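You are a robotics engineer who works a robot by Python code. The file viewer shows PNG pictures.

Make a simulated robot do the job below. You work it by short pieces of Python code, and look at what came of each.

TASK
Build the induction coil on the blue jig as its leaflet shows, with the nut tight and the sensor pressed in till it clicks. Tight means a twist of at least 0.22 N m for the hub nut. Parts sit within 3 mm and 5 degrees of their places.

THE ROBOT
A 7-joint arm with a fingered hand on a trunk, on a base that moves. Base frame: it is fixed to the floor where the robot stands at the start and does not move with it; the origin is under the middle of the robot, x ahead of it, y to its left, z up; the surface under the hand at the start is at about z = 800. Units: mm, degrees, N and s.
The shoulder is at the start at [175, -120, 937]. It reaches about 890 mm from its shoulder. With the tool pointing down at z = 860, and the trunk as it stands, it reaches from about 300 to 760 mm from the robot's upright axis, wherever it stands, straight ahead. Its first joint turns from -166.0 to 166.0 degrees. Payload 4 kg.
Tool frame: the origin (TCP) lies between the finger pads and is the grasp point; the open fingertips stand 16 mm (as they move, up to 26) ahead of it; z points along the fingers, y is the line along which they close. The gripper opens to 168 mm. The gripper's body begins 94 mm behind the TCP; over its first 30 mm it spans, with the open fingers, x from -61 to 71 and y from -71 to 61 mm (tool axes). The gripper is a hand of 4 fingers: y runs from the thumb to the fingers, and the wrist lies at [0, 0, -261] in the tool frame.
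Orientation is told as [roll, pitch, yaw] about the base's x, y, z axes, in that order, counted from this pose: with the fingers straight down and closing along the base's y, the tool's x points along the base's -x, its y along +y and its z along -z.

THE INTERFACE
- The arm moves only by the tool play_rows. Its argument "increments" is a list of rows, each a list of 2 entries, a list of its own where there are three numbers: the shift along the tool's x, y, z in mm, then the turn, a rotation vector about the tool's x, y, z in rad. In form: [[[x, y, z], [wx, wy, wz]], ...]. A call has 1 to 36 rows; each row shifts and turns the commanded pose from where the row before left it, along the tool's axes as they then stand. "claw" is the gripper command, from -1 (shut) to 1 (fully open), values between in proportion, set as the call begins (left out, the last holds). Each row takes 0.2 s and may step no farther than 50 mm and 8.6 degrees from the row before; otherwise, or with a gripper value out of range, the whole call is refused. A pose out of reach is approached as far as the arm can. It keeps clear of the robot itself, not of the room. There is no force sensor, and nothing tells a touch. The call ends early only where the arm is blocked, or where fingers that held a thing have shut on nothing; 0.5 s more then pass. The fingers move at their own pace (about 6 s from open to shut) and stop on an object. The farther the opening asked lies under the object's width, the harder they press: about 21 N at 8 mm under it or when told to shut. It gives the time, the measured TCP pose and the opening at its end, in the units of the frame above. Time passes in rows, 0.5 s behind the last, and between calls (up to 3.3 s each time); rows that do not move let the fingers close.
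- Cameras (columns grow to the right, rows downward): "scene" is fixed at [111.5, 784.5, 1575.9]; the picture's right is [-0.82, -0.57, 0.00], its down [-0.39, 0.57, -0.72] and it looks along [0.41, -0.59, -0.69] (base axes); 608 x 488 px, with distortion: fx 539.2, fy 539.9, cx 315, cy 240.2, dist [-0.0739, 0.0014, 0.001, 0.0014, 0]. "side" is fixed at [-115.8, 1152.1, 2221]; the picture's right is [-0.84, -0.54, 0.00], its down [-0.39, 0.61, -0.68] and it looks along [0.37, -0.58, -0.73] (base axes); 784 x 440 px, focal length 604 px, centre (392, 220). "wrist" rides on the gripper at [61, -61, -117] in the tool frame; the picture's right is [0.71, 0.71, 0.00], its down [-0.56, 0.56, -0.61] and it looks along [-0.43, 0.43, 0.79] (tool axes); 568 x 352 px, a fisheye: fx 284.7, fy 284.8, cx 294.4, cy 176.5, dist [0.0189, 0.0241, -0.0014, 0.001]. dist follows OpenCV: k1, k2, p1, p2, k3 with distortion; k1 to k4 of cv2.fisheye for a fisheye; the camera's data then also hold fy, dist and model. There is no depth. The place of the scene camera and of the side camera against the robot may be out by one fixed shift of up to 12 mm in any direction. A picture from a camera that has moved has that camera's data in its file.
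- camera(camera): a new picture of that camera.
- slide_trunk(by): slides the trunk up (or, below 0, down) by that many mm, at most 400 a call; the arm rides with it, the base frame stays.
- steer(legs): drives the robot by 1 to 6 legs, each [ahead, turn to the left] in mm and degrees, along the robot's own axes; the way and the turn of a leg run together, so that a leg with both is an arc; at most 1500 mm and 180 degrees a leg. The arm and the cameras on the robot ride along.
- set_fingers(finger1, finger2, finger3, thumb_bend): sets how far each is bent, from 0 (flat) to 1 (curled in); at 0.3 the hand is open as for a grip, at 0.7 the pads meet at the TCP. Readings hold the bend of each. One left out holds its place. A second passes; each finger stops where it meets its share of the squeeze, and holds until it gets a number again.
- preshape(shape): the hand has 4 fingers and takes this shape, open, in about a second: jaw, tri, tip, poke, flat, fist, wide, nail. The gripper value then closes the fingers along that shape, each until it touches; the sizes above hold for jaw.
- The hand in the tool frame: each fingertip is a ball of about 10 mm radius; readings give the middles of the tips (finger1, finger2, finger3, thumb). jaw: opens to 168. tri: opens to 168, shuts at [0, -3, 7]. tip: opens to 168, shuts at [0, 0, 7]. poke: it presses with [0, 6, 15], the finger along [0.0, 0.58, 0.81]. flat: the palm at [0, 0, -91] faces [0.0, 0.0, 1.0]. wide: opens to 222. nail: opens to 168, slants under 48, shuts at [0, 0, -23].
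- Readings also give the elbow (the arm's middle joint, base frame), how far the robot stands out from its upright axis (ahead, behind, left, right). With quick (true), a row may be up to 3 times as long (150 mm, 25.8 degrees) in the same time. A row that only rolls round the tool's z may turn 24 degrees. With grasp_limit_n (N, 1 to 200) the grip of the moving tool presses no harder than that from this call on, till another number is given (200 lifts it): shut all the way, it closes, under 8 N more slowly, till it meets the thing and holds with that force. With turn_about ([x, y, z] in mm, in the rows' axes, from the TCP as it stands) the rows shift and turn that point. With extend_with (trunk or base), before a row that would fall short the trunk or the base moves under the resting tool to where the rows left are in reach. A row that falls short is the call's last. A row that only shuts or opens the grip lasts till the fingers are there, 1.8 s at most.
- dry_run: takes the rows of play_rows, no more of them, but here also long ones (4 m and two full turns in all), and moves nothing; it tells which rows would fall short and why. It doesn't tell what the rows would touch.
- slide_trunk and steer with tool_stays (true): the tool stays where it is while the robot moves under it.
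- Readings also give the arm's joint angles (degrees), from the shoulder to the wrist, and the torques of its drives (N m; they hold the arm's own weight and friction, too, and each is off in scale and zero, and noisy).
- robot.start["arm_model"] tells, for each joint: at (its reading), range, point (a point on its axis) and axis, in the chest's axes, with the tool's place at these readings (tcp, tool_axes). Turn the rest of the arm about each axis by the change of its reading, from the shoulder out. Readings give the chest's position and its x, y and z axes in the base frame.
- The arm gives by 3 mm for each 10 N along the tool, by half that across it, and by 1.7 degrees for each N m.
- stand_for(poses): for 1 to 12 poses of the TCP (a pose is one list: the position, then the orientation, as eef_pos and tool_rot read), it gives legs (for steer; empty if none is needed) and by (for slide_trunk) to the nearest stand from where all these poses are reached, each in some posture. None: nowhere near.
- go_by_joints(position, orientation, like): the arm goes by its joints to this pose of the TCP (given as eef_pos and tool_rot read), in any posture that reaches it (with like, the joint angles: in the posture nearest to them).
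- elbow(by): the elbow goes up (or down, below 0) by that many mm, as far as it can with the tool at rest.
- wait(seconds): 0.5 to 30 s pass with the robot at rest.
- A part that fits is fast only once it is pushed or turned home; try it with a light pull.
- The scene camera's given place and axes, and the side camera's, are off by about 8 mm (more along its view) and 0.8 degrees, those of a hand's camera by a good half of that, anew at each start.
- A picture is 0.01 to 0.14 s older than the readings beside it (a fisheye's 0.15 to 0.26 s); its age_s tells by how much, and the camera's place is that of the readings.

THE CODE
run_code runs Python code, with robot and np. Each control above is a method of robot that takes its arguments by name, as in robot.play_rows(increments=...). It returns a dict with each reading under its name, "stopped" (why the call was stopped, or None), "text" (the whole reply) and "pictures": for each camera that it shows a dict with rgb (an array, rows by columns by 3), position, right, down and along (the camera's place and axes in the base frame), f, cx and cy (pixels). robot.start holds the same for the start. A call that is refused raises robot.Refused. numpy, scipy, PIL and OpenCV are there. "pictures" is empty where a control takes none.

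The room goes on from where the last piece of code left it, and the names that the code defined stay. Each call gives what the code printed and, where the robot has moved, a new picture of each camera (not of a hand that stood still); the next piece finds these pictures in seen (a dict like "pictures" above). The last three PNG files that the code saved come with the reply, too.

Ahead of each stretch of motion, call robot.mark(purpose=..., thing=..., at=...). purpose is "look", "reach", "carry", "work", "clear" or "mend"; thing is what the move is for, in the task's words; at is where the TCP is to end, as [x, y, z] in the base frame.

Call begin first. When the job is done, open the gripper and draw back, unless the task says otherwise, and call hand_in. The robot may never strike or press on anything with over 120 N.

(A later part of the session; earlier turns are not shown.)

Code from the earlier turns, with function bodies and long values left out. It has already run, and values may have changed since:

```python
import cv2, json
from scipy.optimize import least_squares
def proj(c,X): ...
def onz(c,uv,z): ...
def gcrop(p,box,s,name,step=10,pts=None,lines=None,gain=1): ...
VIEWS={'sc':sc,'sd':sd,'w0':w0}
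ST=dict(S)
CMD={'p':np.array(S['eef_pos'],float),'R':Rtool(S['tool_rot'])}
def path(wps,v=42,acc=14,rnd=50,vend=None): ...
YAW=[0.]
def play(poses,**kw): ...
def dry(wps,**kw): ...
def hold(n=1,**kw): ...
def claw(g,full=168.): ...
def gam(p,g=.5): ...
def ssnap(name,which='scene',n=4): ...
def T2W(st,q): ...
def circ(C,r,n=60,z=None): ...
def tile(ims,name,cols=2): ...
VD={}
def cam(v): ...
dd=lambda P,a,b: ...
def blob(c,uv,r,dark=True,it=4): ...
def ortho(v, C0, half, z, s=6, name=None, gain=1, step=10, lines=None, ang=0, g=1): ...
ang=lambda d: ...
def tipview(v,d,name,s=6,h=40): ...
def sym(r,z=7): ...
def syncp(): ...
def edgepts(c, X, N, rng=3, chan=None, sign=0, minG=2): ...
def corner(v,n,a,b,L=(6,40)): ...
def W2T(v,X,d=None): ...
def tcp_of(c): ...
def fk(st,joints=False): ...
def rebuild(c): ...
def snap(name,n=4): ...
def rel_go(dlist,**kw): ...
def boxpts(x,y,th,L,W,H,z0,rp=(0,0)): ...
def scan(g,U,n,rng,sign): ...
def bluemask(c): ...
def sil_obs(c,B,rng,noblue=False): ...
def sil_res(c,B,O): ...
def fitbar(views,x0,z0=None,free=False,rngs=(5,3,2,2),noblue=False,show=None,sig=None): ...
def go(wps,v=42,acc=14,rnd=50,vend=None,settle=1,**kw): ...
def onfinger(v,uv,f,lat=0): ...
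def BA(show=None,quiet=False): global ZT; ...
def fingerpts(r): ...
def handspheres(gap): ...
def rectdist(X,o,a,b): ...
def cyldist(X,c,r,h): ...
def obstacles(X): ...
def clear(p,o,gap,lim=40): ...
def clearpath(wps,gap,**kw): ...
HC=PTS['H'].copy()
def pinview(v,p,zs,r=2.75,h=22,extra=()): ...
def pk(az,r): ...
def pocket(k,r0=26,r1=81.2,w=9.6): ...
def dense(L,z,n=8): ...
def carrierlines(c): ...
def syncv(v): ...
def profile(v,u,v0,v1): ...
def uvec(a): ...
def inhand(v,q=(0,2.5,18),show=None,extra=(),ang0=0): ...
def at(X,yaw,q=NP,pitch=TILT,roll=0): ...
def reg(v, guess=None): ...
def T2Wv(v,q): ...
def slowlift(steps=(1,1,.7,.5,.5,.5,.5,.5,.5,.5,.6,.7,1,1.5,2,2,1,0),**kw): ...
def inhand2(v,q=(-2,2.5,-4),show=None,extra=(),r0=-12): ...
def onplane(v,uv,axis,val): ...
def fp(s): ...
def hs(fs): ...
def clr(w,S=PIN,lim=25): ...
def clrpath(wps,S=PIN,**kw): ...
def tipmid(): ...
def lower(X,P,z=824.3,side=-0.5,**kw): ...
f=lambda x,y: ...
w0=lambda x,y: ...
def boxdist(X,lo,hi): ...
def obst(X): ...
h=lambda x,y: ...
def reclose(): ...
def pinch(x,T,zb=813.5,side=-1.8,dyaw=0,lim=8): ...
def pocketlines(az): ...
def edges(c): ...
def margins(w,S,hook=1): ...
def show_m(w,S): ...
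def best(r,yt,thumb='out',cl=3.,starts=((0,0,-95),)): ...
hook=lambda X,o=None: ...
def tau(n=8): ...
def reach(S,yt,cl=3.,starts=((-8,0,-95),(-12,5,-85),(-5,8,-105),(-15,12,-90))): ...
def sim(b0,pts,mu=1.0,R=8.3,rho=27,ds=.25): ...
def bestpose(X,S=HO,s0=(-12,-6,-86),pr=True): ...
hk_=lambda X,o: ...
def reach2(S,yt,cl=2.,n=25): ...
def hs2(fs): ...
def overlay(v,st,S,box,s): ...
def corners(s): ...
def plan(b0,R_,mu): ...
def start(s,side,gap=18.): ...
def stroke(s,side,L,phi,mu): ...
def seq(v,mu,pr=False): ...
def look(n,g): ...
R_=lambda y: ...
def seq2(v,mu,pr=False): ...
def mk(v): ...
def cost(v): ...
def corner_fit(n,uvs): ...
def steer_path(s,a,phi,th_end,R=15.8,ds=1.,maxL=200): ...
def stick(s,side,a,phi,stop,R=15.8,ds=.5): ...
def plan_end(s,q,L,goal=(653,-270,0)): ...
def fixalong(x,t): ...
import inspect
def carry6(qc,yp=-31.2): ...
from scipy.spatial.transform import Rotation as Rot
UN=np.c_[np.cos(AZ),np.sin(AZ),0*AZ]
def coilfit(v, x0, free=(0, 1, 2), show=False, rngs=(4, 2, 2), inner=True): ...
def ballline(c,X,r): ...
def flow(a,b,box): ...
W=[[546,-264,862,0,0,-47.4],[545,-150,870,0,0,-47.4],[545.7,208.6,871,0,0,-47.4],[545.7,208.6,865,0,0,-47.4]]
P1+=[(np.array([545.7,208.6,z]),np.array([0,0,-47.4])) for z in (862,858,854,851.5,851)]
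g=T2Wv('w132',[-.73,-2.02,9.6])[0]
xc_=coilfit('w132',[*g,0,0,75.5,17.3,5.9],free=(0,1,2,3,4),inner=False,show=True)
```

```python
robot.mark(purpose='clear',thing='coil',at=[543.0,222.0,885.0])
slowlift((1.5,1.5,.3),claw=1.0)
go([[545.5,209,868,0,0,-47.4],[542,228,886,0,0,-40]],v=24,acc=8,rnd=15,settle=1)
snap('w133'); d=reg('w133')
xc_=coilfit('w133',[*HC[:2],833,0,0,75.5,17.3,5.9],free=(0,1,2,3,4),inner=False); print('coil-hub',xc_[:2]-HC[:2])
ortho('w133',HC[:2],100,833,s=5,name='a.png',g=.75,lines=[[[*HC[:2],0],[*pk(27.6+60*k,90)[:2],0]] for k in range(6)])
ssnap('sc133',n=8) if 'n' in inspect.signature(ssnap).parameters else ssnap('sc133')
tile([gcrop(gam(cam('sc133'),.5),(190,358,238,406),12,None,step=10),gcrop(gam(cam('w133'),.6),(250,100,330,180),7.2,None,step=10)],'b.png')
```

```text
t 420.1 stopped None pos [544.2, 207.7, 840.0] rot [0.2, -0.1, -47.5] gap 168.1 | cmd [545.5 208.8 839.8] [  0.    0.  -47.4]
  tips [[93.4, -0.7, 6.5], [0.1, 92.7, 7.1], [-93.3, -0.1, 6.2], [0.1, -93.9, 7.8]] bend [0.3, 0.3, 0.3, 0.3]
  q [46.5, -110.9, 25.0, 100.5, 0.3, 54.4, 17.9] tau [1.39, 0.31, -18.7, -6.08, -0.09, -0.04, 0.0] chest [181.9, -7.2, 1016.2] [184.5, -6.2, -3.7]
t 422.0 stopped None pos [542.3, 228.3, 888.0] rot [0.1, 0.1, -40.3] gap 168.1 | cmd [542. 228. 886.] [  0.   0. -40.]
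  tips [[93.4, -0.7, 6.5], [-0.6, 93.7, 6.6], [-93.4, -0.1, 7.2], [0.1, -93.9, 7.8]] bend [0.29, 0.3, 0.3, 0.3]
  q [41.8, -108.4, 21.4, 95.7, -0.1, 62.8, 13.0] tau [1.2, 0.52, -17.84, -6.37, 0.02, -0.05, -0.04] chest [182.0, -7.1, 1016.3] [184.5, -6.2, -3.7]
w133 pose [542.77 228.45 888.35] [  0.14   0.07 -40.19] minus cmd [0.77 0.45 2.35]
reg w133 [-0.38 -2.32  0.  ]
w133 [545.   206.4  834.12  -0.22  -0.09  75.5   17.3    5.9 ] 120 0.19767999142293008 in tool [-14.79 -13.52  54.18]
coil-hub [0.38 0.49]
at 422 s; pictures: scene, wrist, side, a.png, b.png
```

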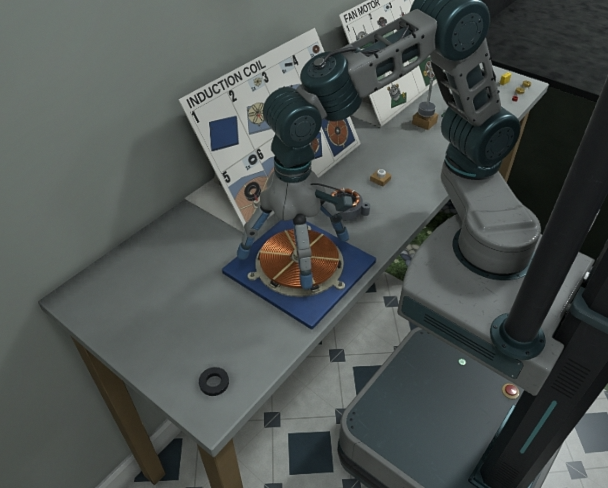

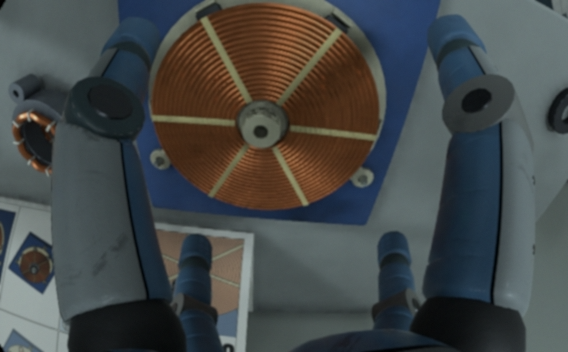

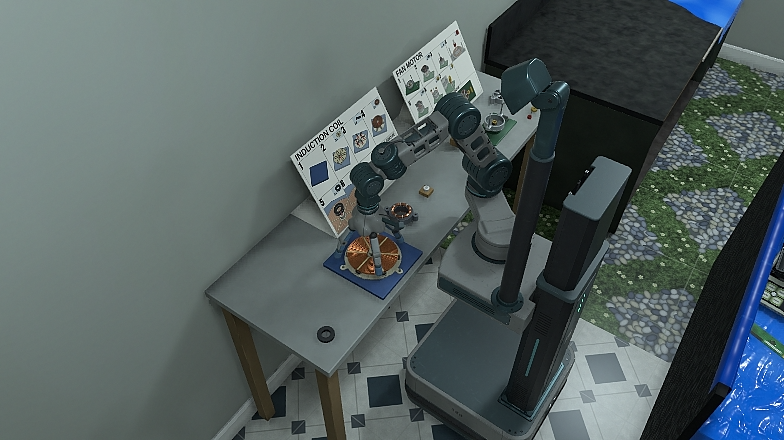

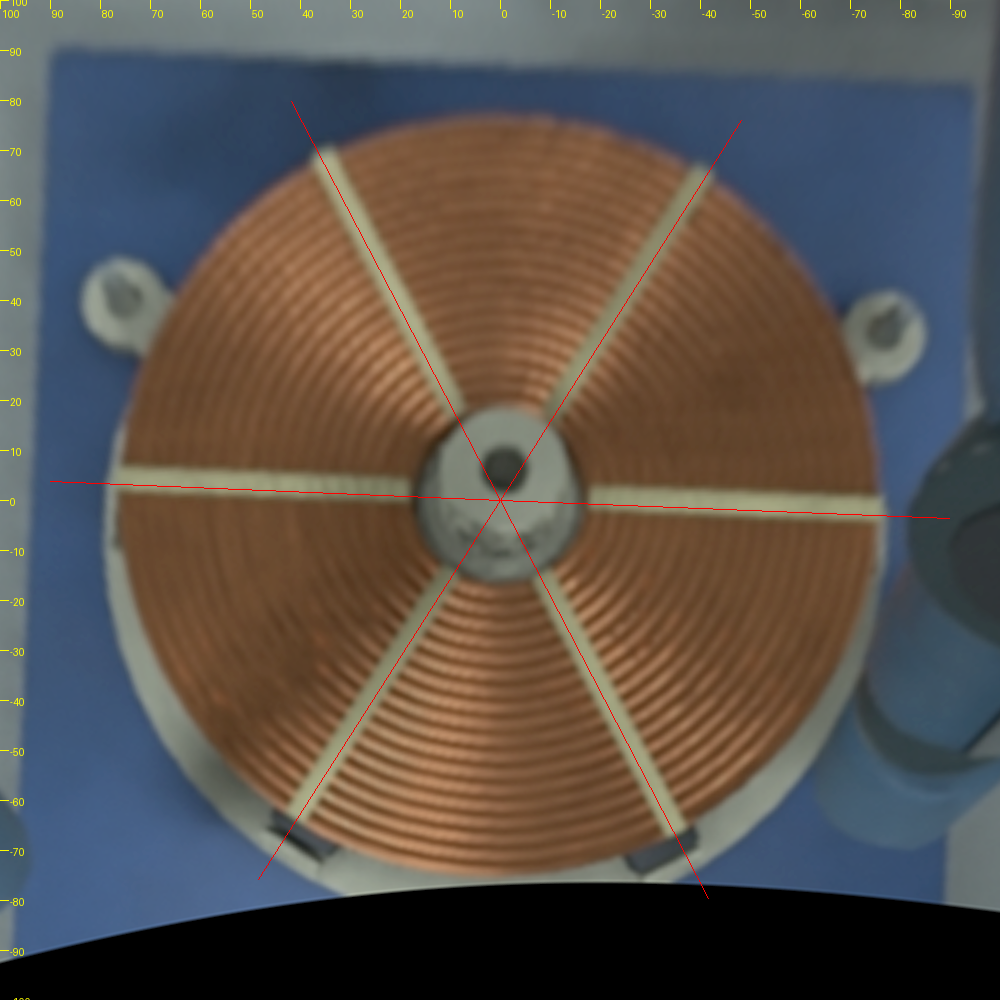

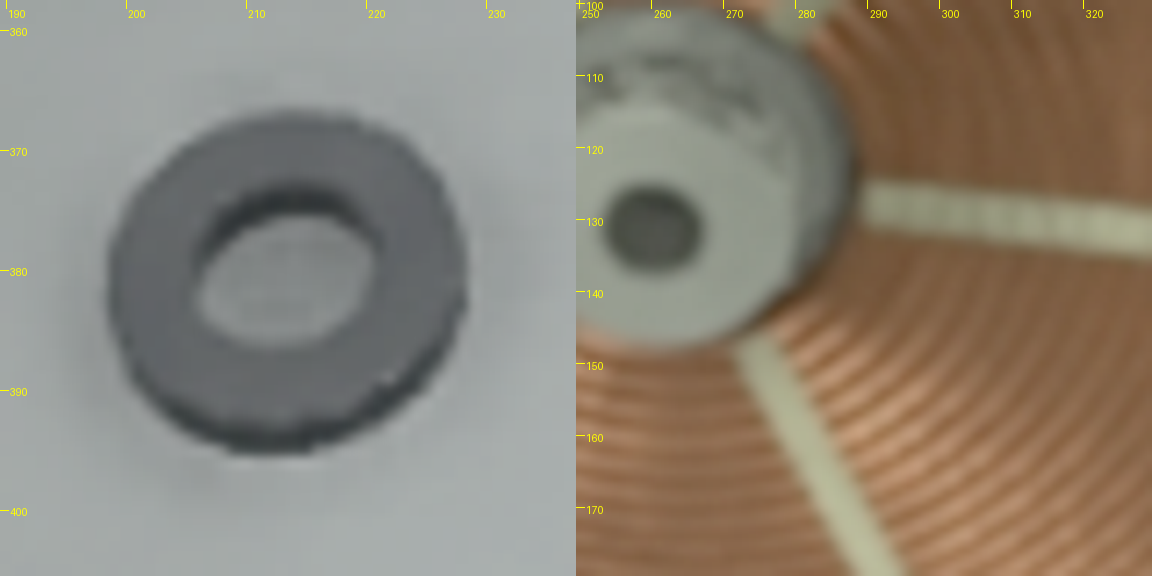

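```python
W=[[510,480,872,0,0,42],[507.6,495.3,833,0,0,45]]
dry(W,rnd=35)
robot.mark(purpose='reach',thing='hub nut',at=[507.6,495.3,818.0])
go(W,v=44,acc=13,vend=8,rnd=35,settle=1,claw=claw(58))
snap('w134'); st=VIEWS['w134']['st']; T=T2W(st,st['fingertips']); print(T,T.mean(0))
tile([ortho('w134',[507.6,495.3],40,809,s=9,g=.5,step=5),gcrop(gam(cam('w134'),.5),(225,75,365,215),5,None,step=10)],'a.png')
```

```text
16 every row is in reach
fingertips at the last pose, as now bent (base frame): [[442.0, 429.0, 828.0], [443.0, 562.0, 828.0], [576.0, 561.0, 828.0], [575.0, 429.0, 828.0]]
t 425.7 stopped None pos [507.9, 495.7, 834.5] rot [-0.1, -0.3, 44.9] gap 57.7 | cmd [507.6 495.3 833. ] [ 0.  0. 45.]
  tips [[37.6, -0.2, 6.7], [-0.1, 38.0, 6.9], [-37.8, 0.1, 7.6], [0.5, -39.2, 6.8]] bend [0.56, 0.56, 0.56, 0.56]
  q [-3.3, -79.7, 53.2, 54.0, 0.7, 72.7, -56.4] tau [1.62, 0.11, -26.48, -6.44, 0.05, -0.12, 0.0] chest [182.7, -5.7, 1018.1] [184.5, -6.2, -3.7]
w134 pose [507.81 495.49 834.63] [-0.08 -0.26 44.91] minus cmd [0.21 0.19 1.63]
[[481.35 468.82 827.77]
 [481.08 522.49 827.68]
 [534.54 522.27 827.2 ]
 [535.16 467.39 827.89]] [508.04 495.24 827.64]
at 426 s; pictures: scene, wrist, side, a.png
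```

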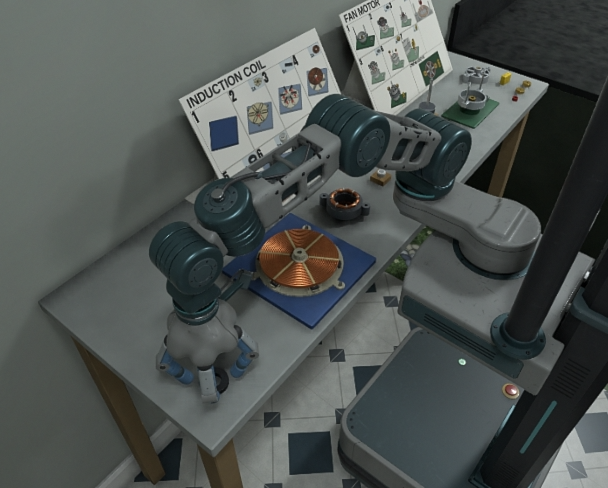

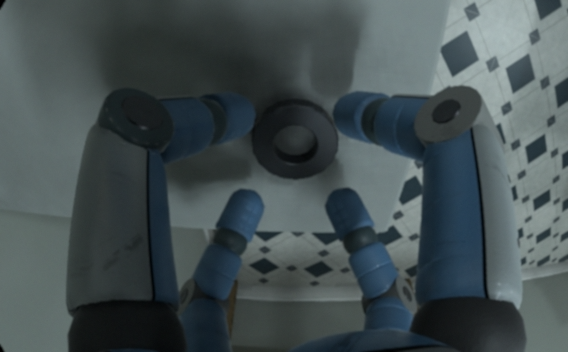

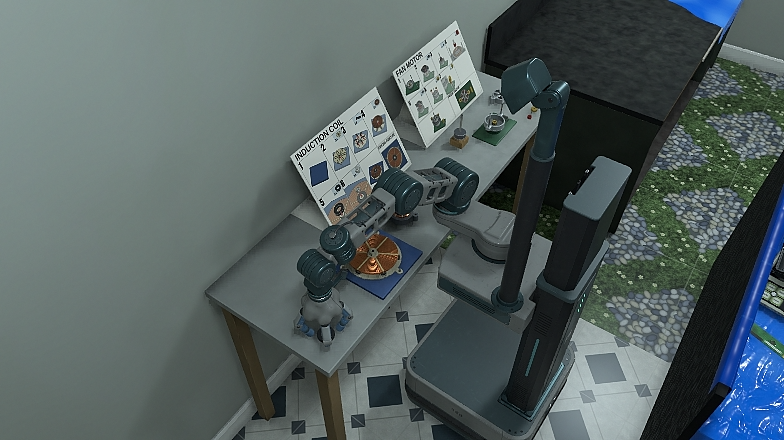

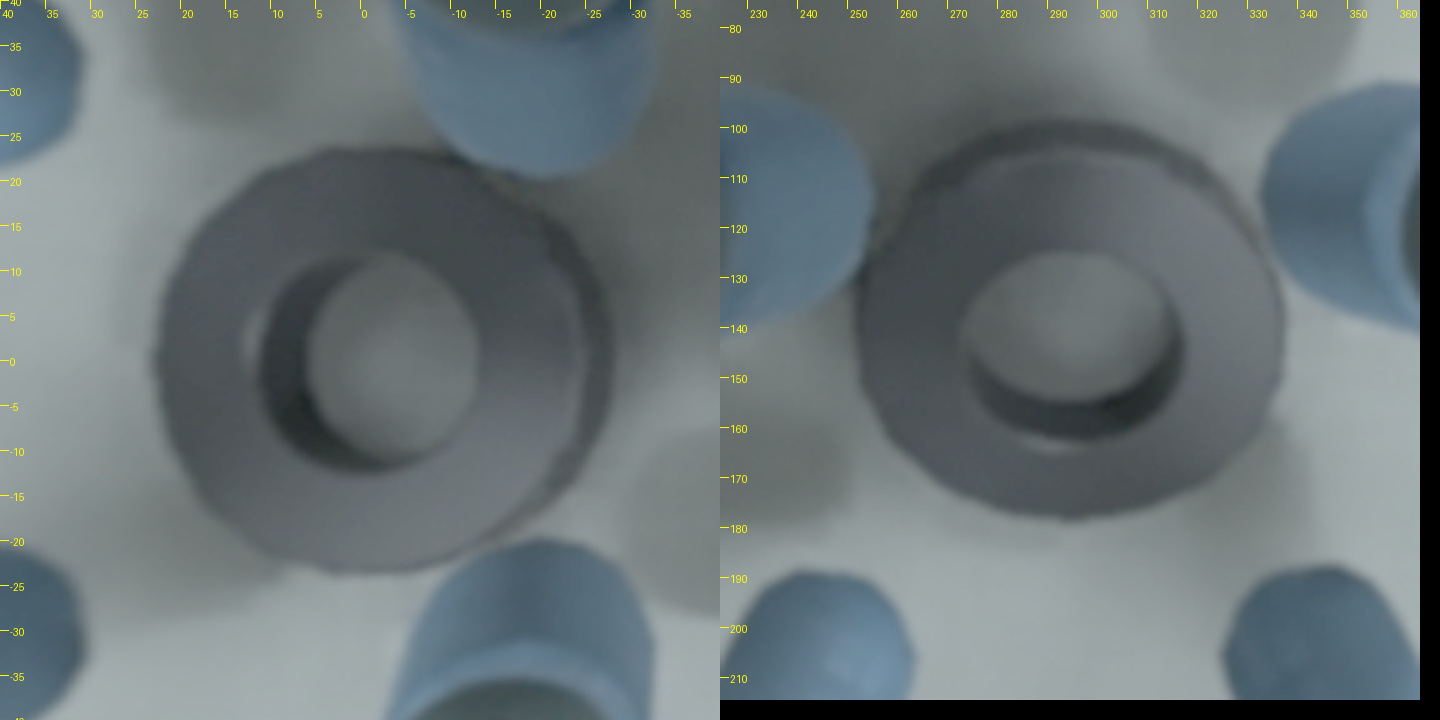

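```python
def nutfit(v,x0,free=(0,1,2),show=None,rngs=(3,2,1.5),inner=True):
    c=cam(v); x=np.array(x0,float); free=list(free); cp_=np.array(c['position']); img=c['rgb'].astype(float)
    blue=cv2.dilate(((img[...,2]-img[...,0])/(img.sum(2)+30)>0.105).astype(np.uint8),np.ones((7,7),np.uint8))
    def pts(x):
        R=Rot.from_rotvec(np.radians([x[3],x[4],0])).as_matrix(); U=UN@R.T; n=R[:,2]
        O=x[:3]+U*x[5]; vis=((cp_-O)*U).sum(1)>0; O=O-np.outer(vis,n)*x[7]
        I=x[:3]+U*x[6]
        return (np.r_[O,I[::2]],np.r_[U,-U[::2]]) if inner else (O,U)
    for rng in rngs:
        X,N=pts(x); E,n,G=edgepts(c,X,N,rng,chan=[1,0,0]); U0=proj(c,X).round().astype(int); ok=(G>2)&(blue[U0[:,1],U0[:,0]]==0)
        def res(p):
            y=x.copy(); y[free]=p; return (((proj(c,pts(y)[0])-E)*n).sum(1))[ok]/.3
        s=least_squares(res,x[free],loss='cauchy'); x[free]=s.x
    q=W2T(v,x[:3]-VD.get(v,np.zeros(6))[:3]*VDSUB)
    print(v,x,ok.sum(),round(np.median(np.abs(s.fun))*.3,2),'in tool',q)
    if show is not None:
        U=proj(c,pts(x)[0]); m=U.mean(0).astype(int); show.append(gcrop(gam(c,.5),(m[0]-65,m[1]-60,m[0]+65,m[1]+60),6,None,step=0,pts=E[ok],lines=[U[:120],U[120:]] if inner else [U]))
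    return x,q
VDSUB=0 if 'VD' in inspect.getsource(W2T) else 1
sh=[]; xn,qn=nutfit('w134',[507.6,494.4,808.7,0,0,23.7,12.1,8],free=(0,1,5,6,7),show=sh); tile(sh,'a.png',1)
```

```text
w134 [507.36 494.69 808.7    0.     0.    24.03  12.34   8.95] 163 0.2 in tool [ 1.   -0.22 25.93]
at 426 s; pictures: a.png
```

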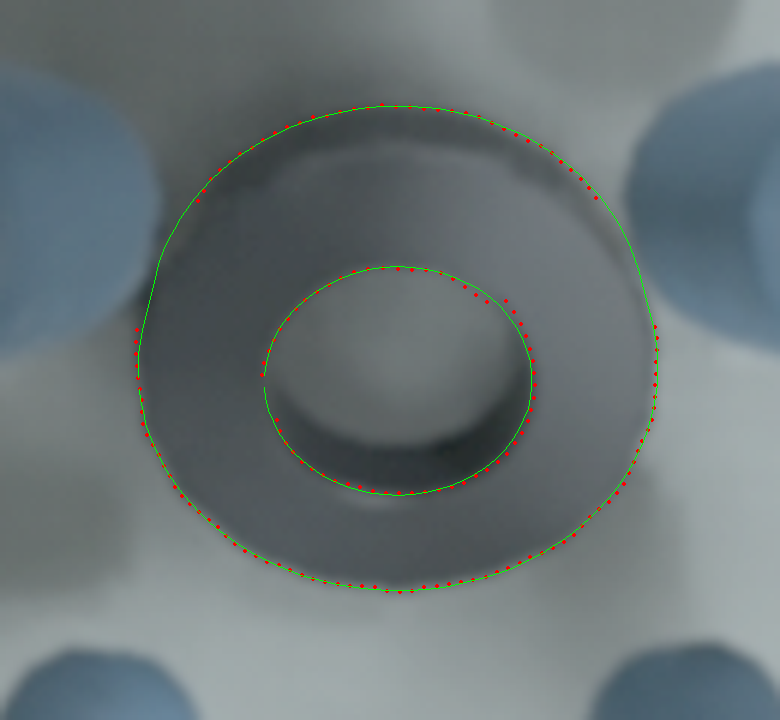

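```python
rel_go([[-0.4,-0.7,-16.6,0]],v=5,acc=2.5,settle=0,claw=claw(50))
hold(4,claw=claw(28),grasp_limit_n=200)
NR=[24.0,12.3,8.8]
snap('w135',2); sh=[]; xn,qn=nutfit('w135',[507.4,494.7,809,0,0,*NR],free=(0,1,2),show=sh)
robot.mark(purpose='carry',thing='hub nut',at=[544.6,205.9,862.0])
slowlift((1,2,3,3,2,0))
snap('w136',2); xn,qn=nutfit('w136',[*T2Wv('w136',qn)[0],0,0,*NR],free=(0,1,2,3,4),show=sh); tile(sh,'a.png')
```

```text
t 427.1 stopped None pos [508.0, 495.1, 818.4] rot [-0.2, -0.3, 44.8] gap 49.7 | cmd [507.2 494.6 816.4] [ 0.  0. 45.]
  tips [[34.1, 0.3, 6.7], [0.5, 34.2, 6.0], [-33.9, -0.5, 6.8], [-0.4, -35.6, 7.0]] bend [0.58, 0.58, 0.58, 0.58]
  q [-2.9, -80.0, 54.6, 54.8, 0.6, 70.5, -56.3] tau [0.84, 0.75, -26.06, -6.77, -0.09, -0.07, 0.05] chest [182.7, -5.8, 1018.1] [184.5, -6.2, -3.7]
t 428.6 stopped None pos [508.9, 495.6, 821.5] rot [-0.1, -0.6, 44.8] gap 40.8 | cmd [507.2 494.6 816.4] [ 0.  0. 45.]
  tips [[22.4, 0.5, 3.1], [-0.1, 22.4, 3.7], [-23.4, -0.1, 4.5], [-0.2, -22.4, 3.3]] bend [0.65, 0.64, 0.64, 0.61]
  q [-2.9, -80.1, 54.2, 54.7, 1.0, 70.7, -56.5] tau [1.15, 0.55, -19.27, -4.14, -0.19, -0.03, 0.06] chest [181.8, -6.0, 1017.3] [184.5, -6.2, -3.7]
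w135 pose [508.94 495.69 821.62] [-0.05 -0.58 44.75] minus cmd [1.74 1.09 5.22]
w135 [509.52 496.33 808.28   0.     0.    24.    12.3    8.8 ] 54 0.11 in tool [-0.73  0.06 13.35]
t 430.0 stopped None pos [508.6, 494.5, 827.9] rot [-0.1, -0.3, 44.8] gap 39.7 | cmd [507.2 494.6 827.4] [ 0.  0. 45.]
  tips [[21.9, -0.1, 4.0], [-0.1, 22.4, 3.7], [-24.2, -0.2, 4.2], [-0.2, -22.4, 3.3]] bend [0.65, 0.64, 0.64, 0.61]
  q [-3.2, -79.8, 53.4, 54.7, 0.7, 71.7, -56.3] tau [1.02, 0.56, -25.68, -7.02, -0.06, 0.01, -0.02] chest [182.0, -5.5, 1017.2] [184.5, -6.2, -3.7]
w136 pose [507.9  495.41 828.23] [-0.05 -0.33 44.81] minus cmd [0.7  0.81 0.83]
w136 [508.62 496.11 814.16  -0.02   0.6   24.    12.3    8.8 ] 52 0.1 in tool [-0.92 -0.01 14.07]
at 430 s; pictures: scene, wrist, side, a.png
```

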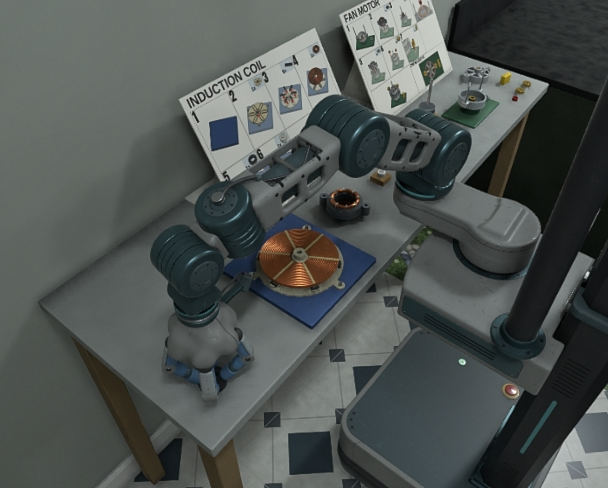

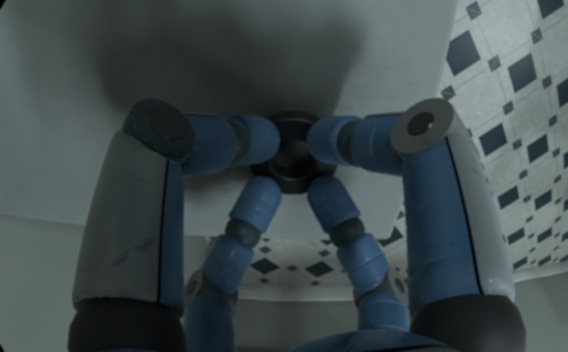

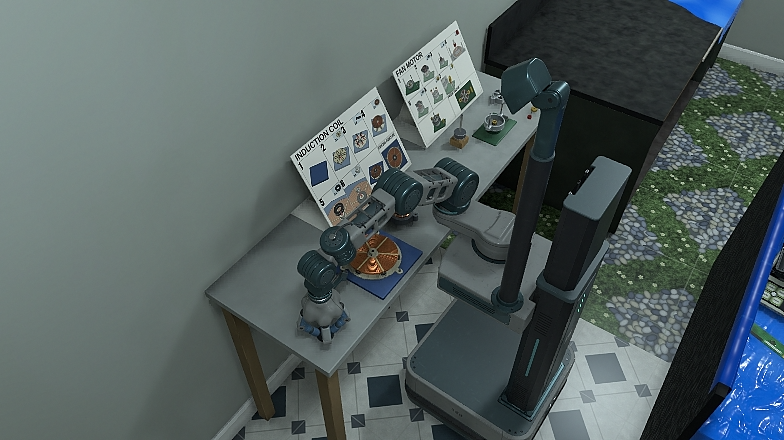

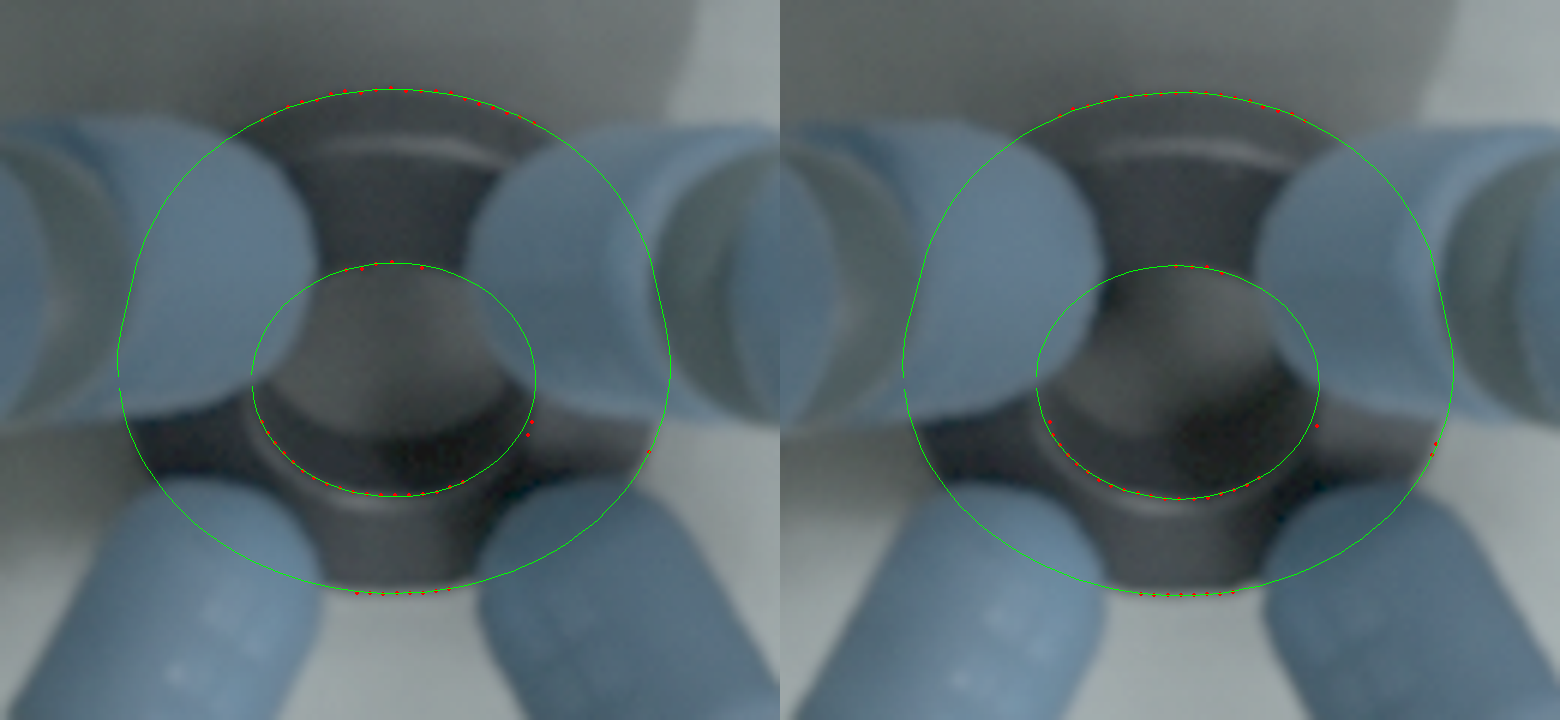

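```python
go([[520,395,838,0,0,78]],v=36,acc=9,vend=14,settle=0)
snap('w137',1); sh=[]; xn,qn=nutfit('w137',[*T2Wv('w137',qn)[0],0,0,*NR],free=(0,1,2,3,4),show=sh); tile(sh,'a.png',1)
```

```text
t 432.0 stopped None pos [520.6, 394.0, 839.2] rot [0.0, 0.0, 77.9] gap 39.6 | cmd [520. 395. 838.] [ 0.  0. 78.]
  tips [[21.9, -0.1, 4.0], [-0.1, 22.4, 3.7], [-24.2, -0.2, 4.2], [0.3, -23.0, 4.0]] bend [0.65, 0.64, 0.64, 0.61]
  q [16.2, -95.2, 42.1, 72.8, -0.1, 65.1, -92.6] tau [0.9, 0.94, -23.3, -6.76, -0.09, 0.02, -0.03] chest [182.1, -5.5, 1017.3] [184.5, -6.2, -3.7]
w137 pose [520.47 394.51 839.15] [ 0.07 -0.03 77.88] minus cmd [ 0.47 -0.49  1.15]
w137 [520.6  395.45 825.13   0.08   0.12  24.    12.3    8.8 ] 52 0.15 in tool [-0.94  0.05 14.02]
at 432 s; pictures: scene, wrist, side, a.png
```

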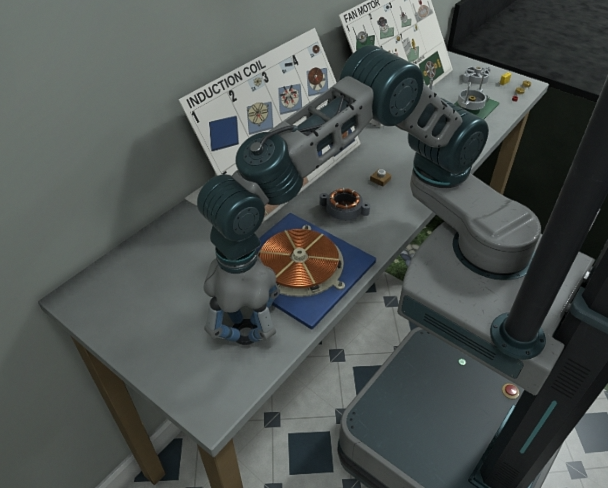

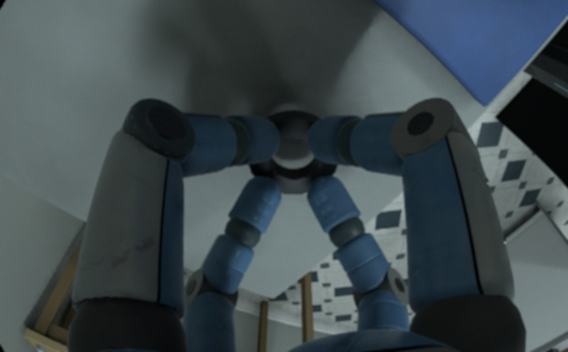

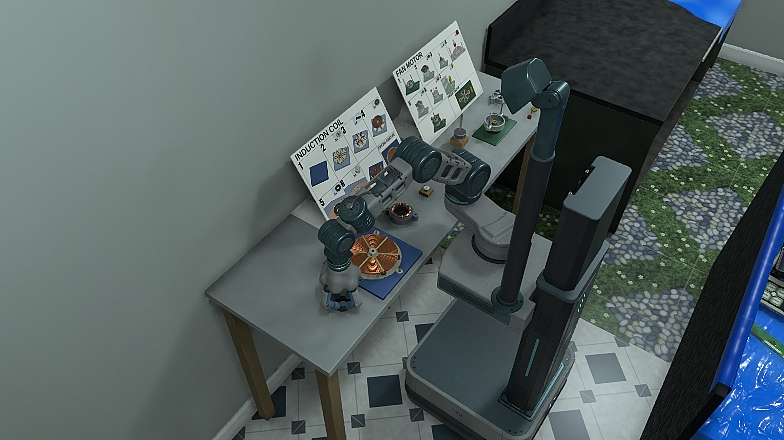

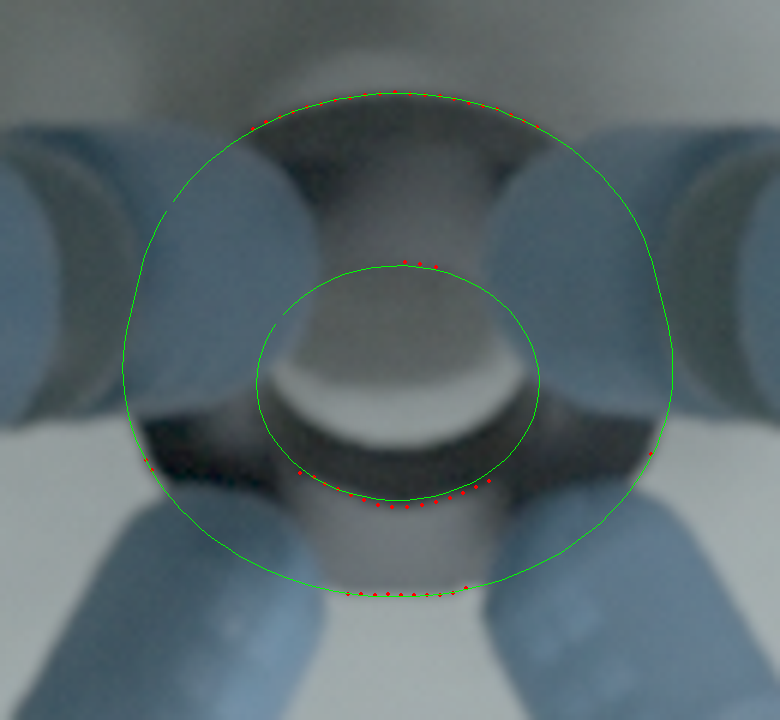

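```python
W=[[530,325,870,0,0,98],[545.2,206.4,873,0,0,133],[545.2,206.4,867,0,0,133]]
print(clrpath(W,hs2([30]*4),rnd=[40,5]))
go(W,v=36,acc=12,vend=6,rnd=[40,5],settle=2)
snap('w138',3); sh=[]; xn,qn=nutfit('w138',[*T2Wv('w138',qn)[0],0,0,*NR],free=(0,1,2,3,4),show=sh)
c=cam('w138'); sh.append(gcrop(gam(c,.5),(230,90,360,210),6,None,step=10,lines=[proj(c,circ(HC,r)) for r in (4.3,12.2)])); tile(sh,'a.png')
```

```text
{'hub': (11.9, 0, 6, [541.0, 239.0, 872.0])}
t 435.1 stopped None pos [546.3, 206.7, 869.1] rot [0.0, 0.4, 132.9] gap 39.6 | cmd [545.2 206.4 867. ] [  0.   0. 133.]
  tips [[21.9, -0.1, 4.0], [-0.1, 22.4, 3.7], [-24.2, -0.2, 4.2], [0.3, -23.0, 4.0]] bend [0.65, 0.64, 0.64, 0.61]
  q [42.7, -107.6, 20.3, 101.8, 0.7, 58.1, -162.2] tau [1.67, 0.32, -17.45, -6.47, 0.06, -0.19, 0.0] chest [182.0, -5.6, 1017.0] [184.5, -6.2, -3.7]
w138 pose [545.59 206.91 868.72] [  0.06   0.39 132.76] minus cmd [0.39 0.51 1.72]
w138 [547.96 207.55 860.53  -1.2   -6.87  24.    12.3    8.8 ] 64 0.37 in tool [ 1.09 -2.18  8.19]
at 435 s; pictures: scene, wrist, side, a.png
```

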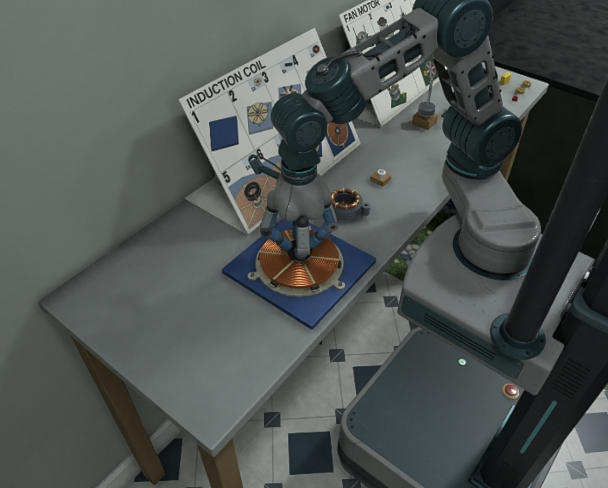

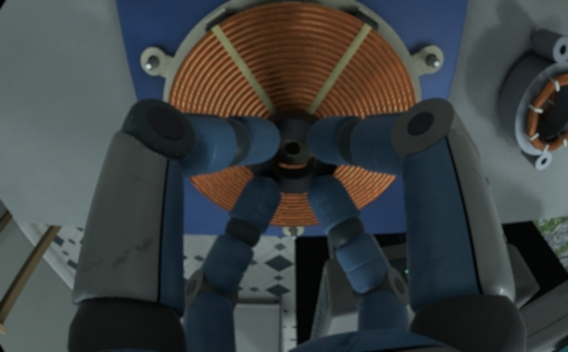

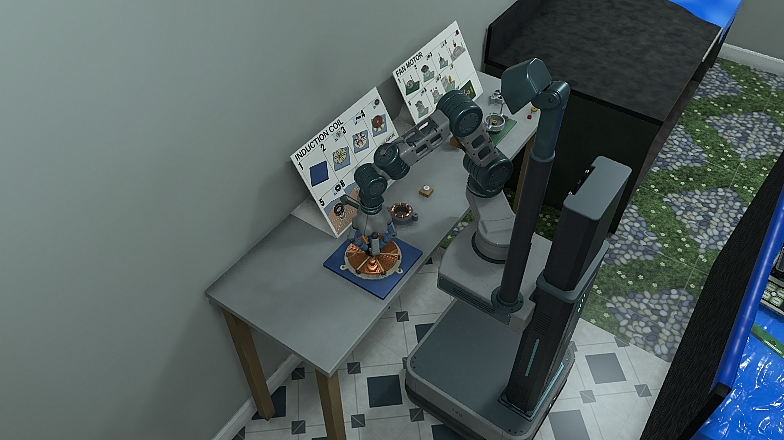

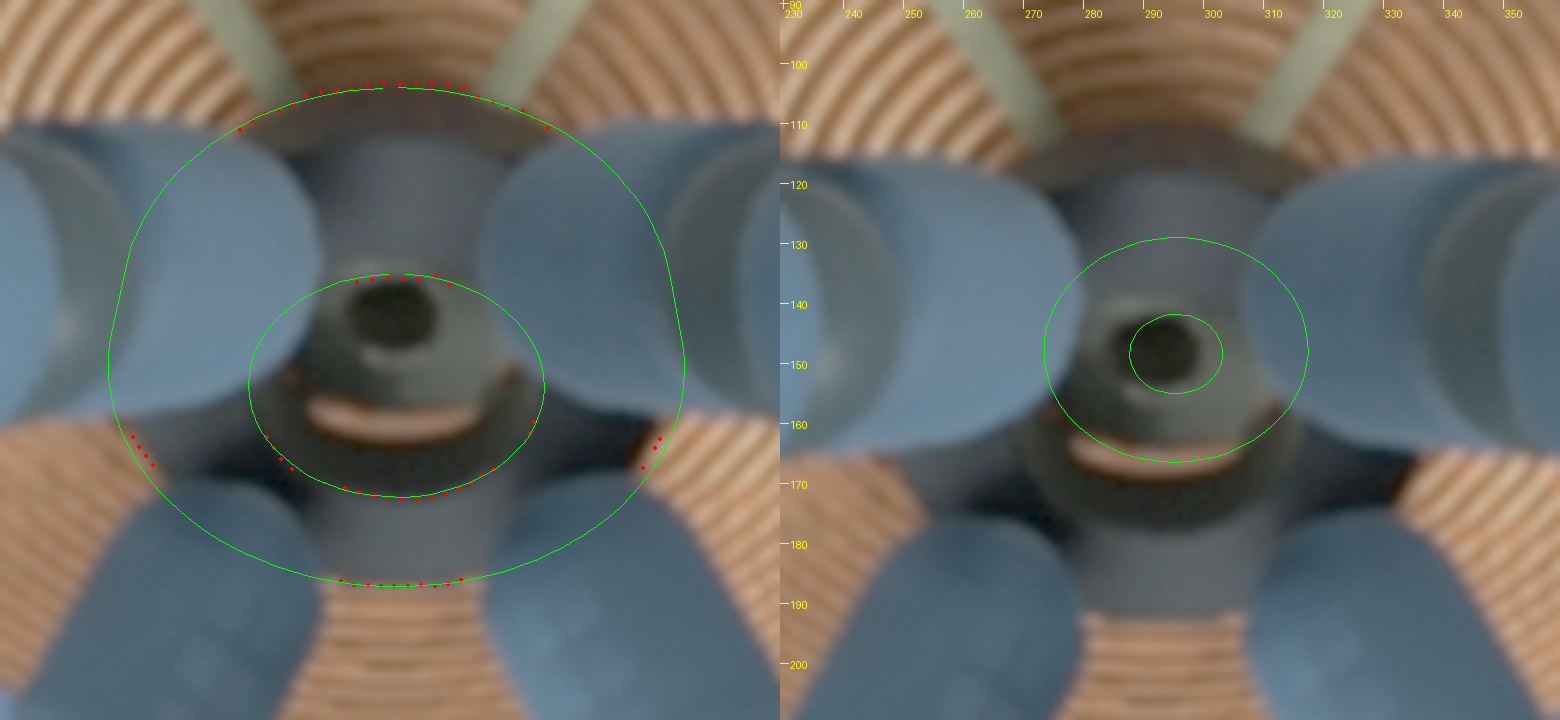

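```python
QN=np.array([-0.93,0.03,14.05])
d=reg('w138',[291.8,147.8]); c=cam('w138')
print('hub in tool',W2T('w138',HC),'nut axis-hub',T2Wv('w138',QN+[0,0,8.5])[0]-HC)
for u in ([150.5,62.5],[433,58.5],[293,232]):
    X=onz(c,u,824.3)[0]-HC; print(X[:2],np.hypot(*X[:2]),np.degrees(np.arctan2(X[1],X[0])))
xc_=coilfit('w138',[*HC[:2],833.4,0,0,75.5,17.3,5.9],free=(0,1,2),inner=False,rngs=(2,2)); print('coil-hub',xc_[:3]-HC)
tile([gcrop(gam(c,.7),(u-20,v-20,u+20,v+20),10,None,step=5) for u,v in ((153,61),(430,58),(293,232))],'a.png',3)
```

```text
reg w138 [ 2.19 -4.4   0.  ]
hub in tool [-4.8  -0.02 24.94] nut axis-hub [ 2.58 -2.86  2.42]
[54.56 76.21] 93.72617774350502 54.40053501274329
[ 48.91 -85.87] 98.8194616135274 -60.335369546210636
[-88.56   1.11] 88.5684241623639 179.28469627143576
w138 [547.4  203.41 832.72   0.     0.    75.5   17.3    5.9 ] 76 0.1983617260415608 in tool [-1.15 -0.37 36.  ]
coil-hub [  2.77  -2.5  -11.03]
at 435 s; pictures: a.png
```

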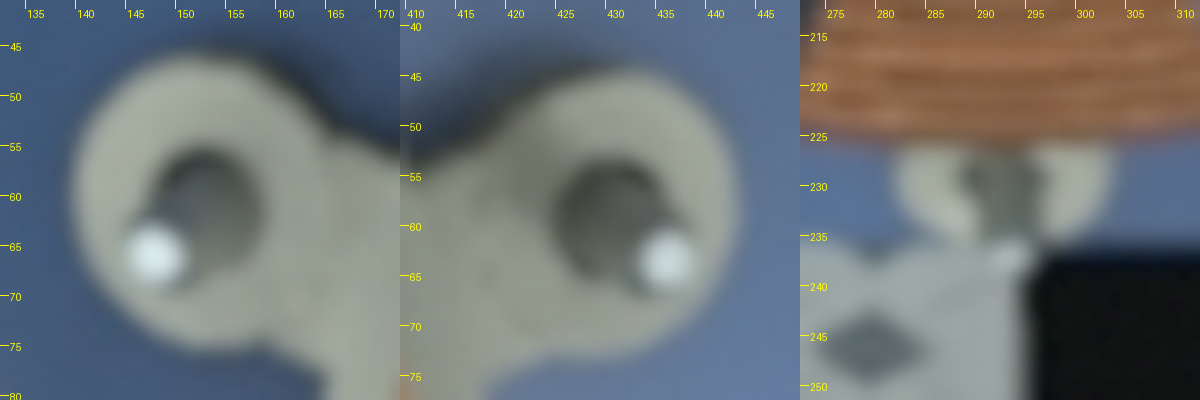

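```python
def regm(v,u):
    VD[v]=np.zeros(6); d=HC-onz(cam(v),u,HC[2])[0]; VD[v]=np.r_[d,0,0,0]; print('reg',v,d); return d
regm('w138',[291.8,147.8]); c=cam('w138')
print('hub in tool',W2T('w138',HC),'nut axis-hub',T2Wv('w138',QN+[0,0,8.5])[0]-HC)
PP=[]
for u in ([147.9,66.2],[436.2,63.7],[293.3,237]):
    X=onz(c,u,824.3)[0]-HC; PP.append(X); print(X[:2],np.hypot(*X[:2]),np.degrees(np.arctan2(X[1],X[0])))
print(np.mean(PP,0))
xc_=coilfit('w138',[*HC[:2],833.4,0,0,75.5,17.3,5.9],free=(0,1,2),inner=False,rngs=(3,2,2)); print('coil-hub',xc_[:3]-HC)
print(ST["joints allow a turn about the tool's z of"])
```

```text
reg w138 [-0.63 -2.04  0.  ]
hub in tool [-1.16 -0.49 24.97] nut axis-hub [-0.23 -0.5   2.42]
[49.84 80.82] 94.95389596099074 58.342501451188184
[ 43.09 -86.13] 96.3039019356475 -63.420937650751185
[-97.66   3.52] 97.72305807147565 177.93755531815893
[ -1.58  -0.59 -19.44]
w138 [544.98 205.47 832.91   0.     0.    75.5   17.3    5.9 ] 78 0.21572312445878397 in tool [-0.66 -0.46 35.81]
coil-hub [  0.36  -0.44 -10.83]
[340.0, -10.0]
at 435 s; pictures: none, as the robot has not moved
```

```python
AX=np.array([544.8,207.6]); QE=np.array([-0.93,0.03,0])
def spose(yaw,z,q=None):
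    w=at([*AX,z],yaw,QE if q is None else q,0,0); return (np.array(w[:3]),np.array(w[3:]))
def brief(): print('   dz',round(ST['eef_pos'][2]-CMD['p'][2],2),'yaw lag',round((ST['tool_rot'][2]-YAW[0]+180)%360-180,2),'tau3,4,7',[ST['joint torques'][i] for i in (2,3,6)])
robot.mark(purpose='carry',thing='hub nut',at=[544.6,205.9,864.0])
play([spose(133,z) for z in (866,864.3,863,862.3,862.3)]); brief()
snap('w139',2); c=cam('w139'); gcrop(gam(c,.5),(230,90,360,210),6,'a.png',step=10)
```

```text
t 436.2 stopped None pos [546.4, 208.4, 867.4] rot [-0.2, 0.4, 132.7] gap 39.6 | cmd [545.46 206.94 862.3 ] [  0.   0. 133.]
  tips [[21.9, -0.1, 4.0], [-0.1, 22.4, 3.7], [-24.2, -0.2, 4.2], [0.3, -23.0, 4.0]] bend [0.65, 0.64, 0.64, 0.61]
  q [42.4, -107.5, 20.5, 101.7, 0.7, 57.8, -162.0] tau [0.92, 0.11, -13.11, -4.09, -0.27, 0.08, 0.04] chest [181.9, -5.7, 1017.1] [184.6, -6.2, -3.7]
   dz 5.1 yaw lag -0.3 tau3,4,7 [-13.11, -4.09, 0.04]
w139 pose [546.27 208.12 867.5 ] [ -0.12   0.34 132.65] minus cmd [0.82 1.18 5.2 ]
at 436 s; pictures: scene, wrist, side, a.png
```

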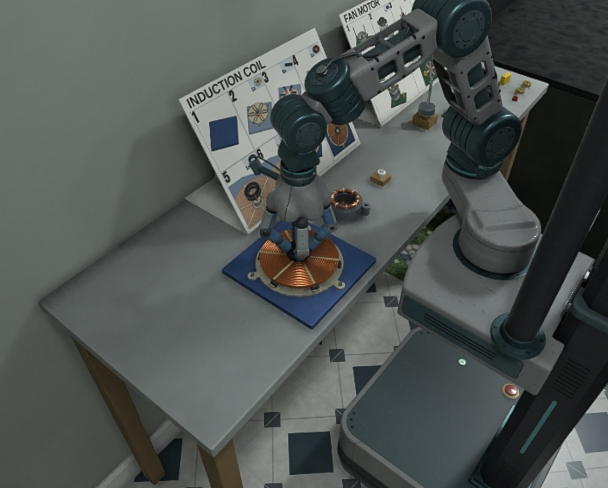

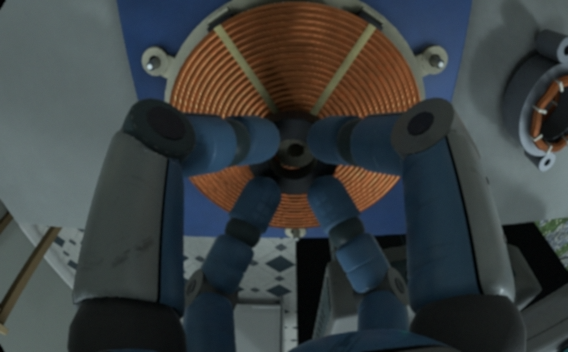

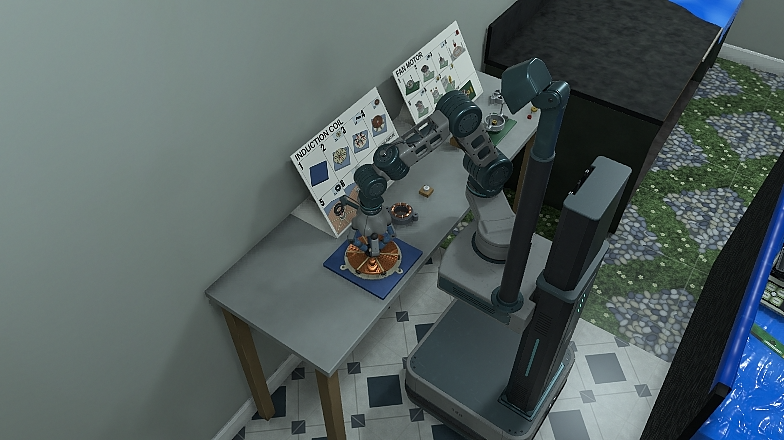

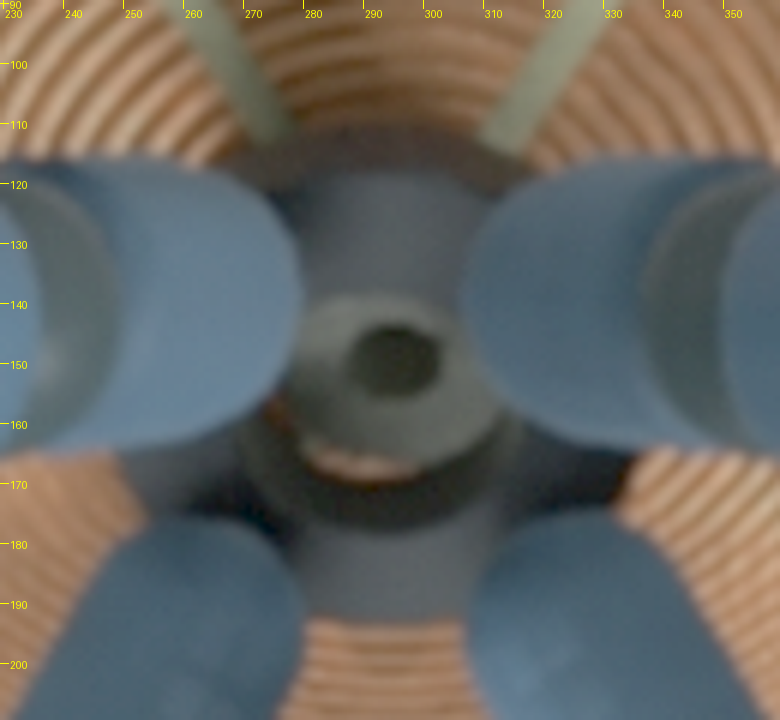

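```python
regm('w139',[295.3,149.7]); e=T2Wv('w139',QN+[0,0,8.5])[0]-HC; print('nut axis-hub',e)
AX=AX-e[:2]*0.75; print(AX)
robot.mark(purpose='work',thing='hub nut',at=[544.6,205.9,862.0])
ys=133-np.cumsum([1,3,6,8,8.5,8.5,8.5,8.5,8.5,6])
play([spose(y,863.3) for y in ys]); brief()
snap('w140',2); c=cam('w140'); gcrop(gam(c,.5),(230,90,360,210),6,'a.png',step=10)
```

```text
reg w139 [-0.78 -1.42  0.  ]
nut axis-hub [0.34 1.39 1.2 ]
[544.55 206.56]
t 438.6 stopped None pos [544.0, 207.2, 865.8] rot [-0.2, 0.0, 66.3] gap 39.8 | cmd [544.2 205.7 863.3] [ 0.   0.  66.5]
  tips [[21.9, -0.1, 4.0], [-0.1, 22.4, 3.7], [-24.2, -0.2, 4.2], [0.3, -23.0, 4.0]] bend [0.65, 0.64, 0.64, 0.61]
  q [46.1, -110.6, 22.2, 99.5, 0.5, 58.4, -96.0] tau [1.31, 0.08, -18.44, -6.23, 0.08, -0.17, 0.03] chest [183.3, -5.3, 1015.2] [184.5, -6.2, -3.7]
   dz 2.5 yaw lag -0.2 tau3,4,7 [-18.44, -6.23, 0.03]
w140 pose [544.13 207.41 866.17] [-0.2   0.02 66.25] minus cmd [-0.07  1.72  2.87]
at 439 s; pictures: scene, wrist, side, a.png
```

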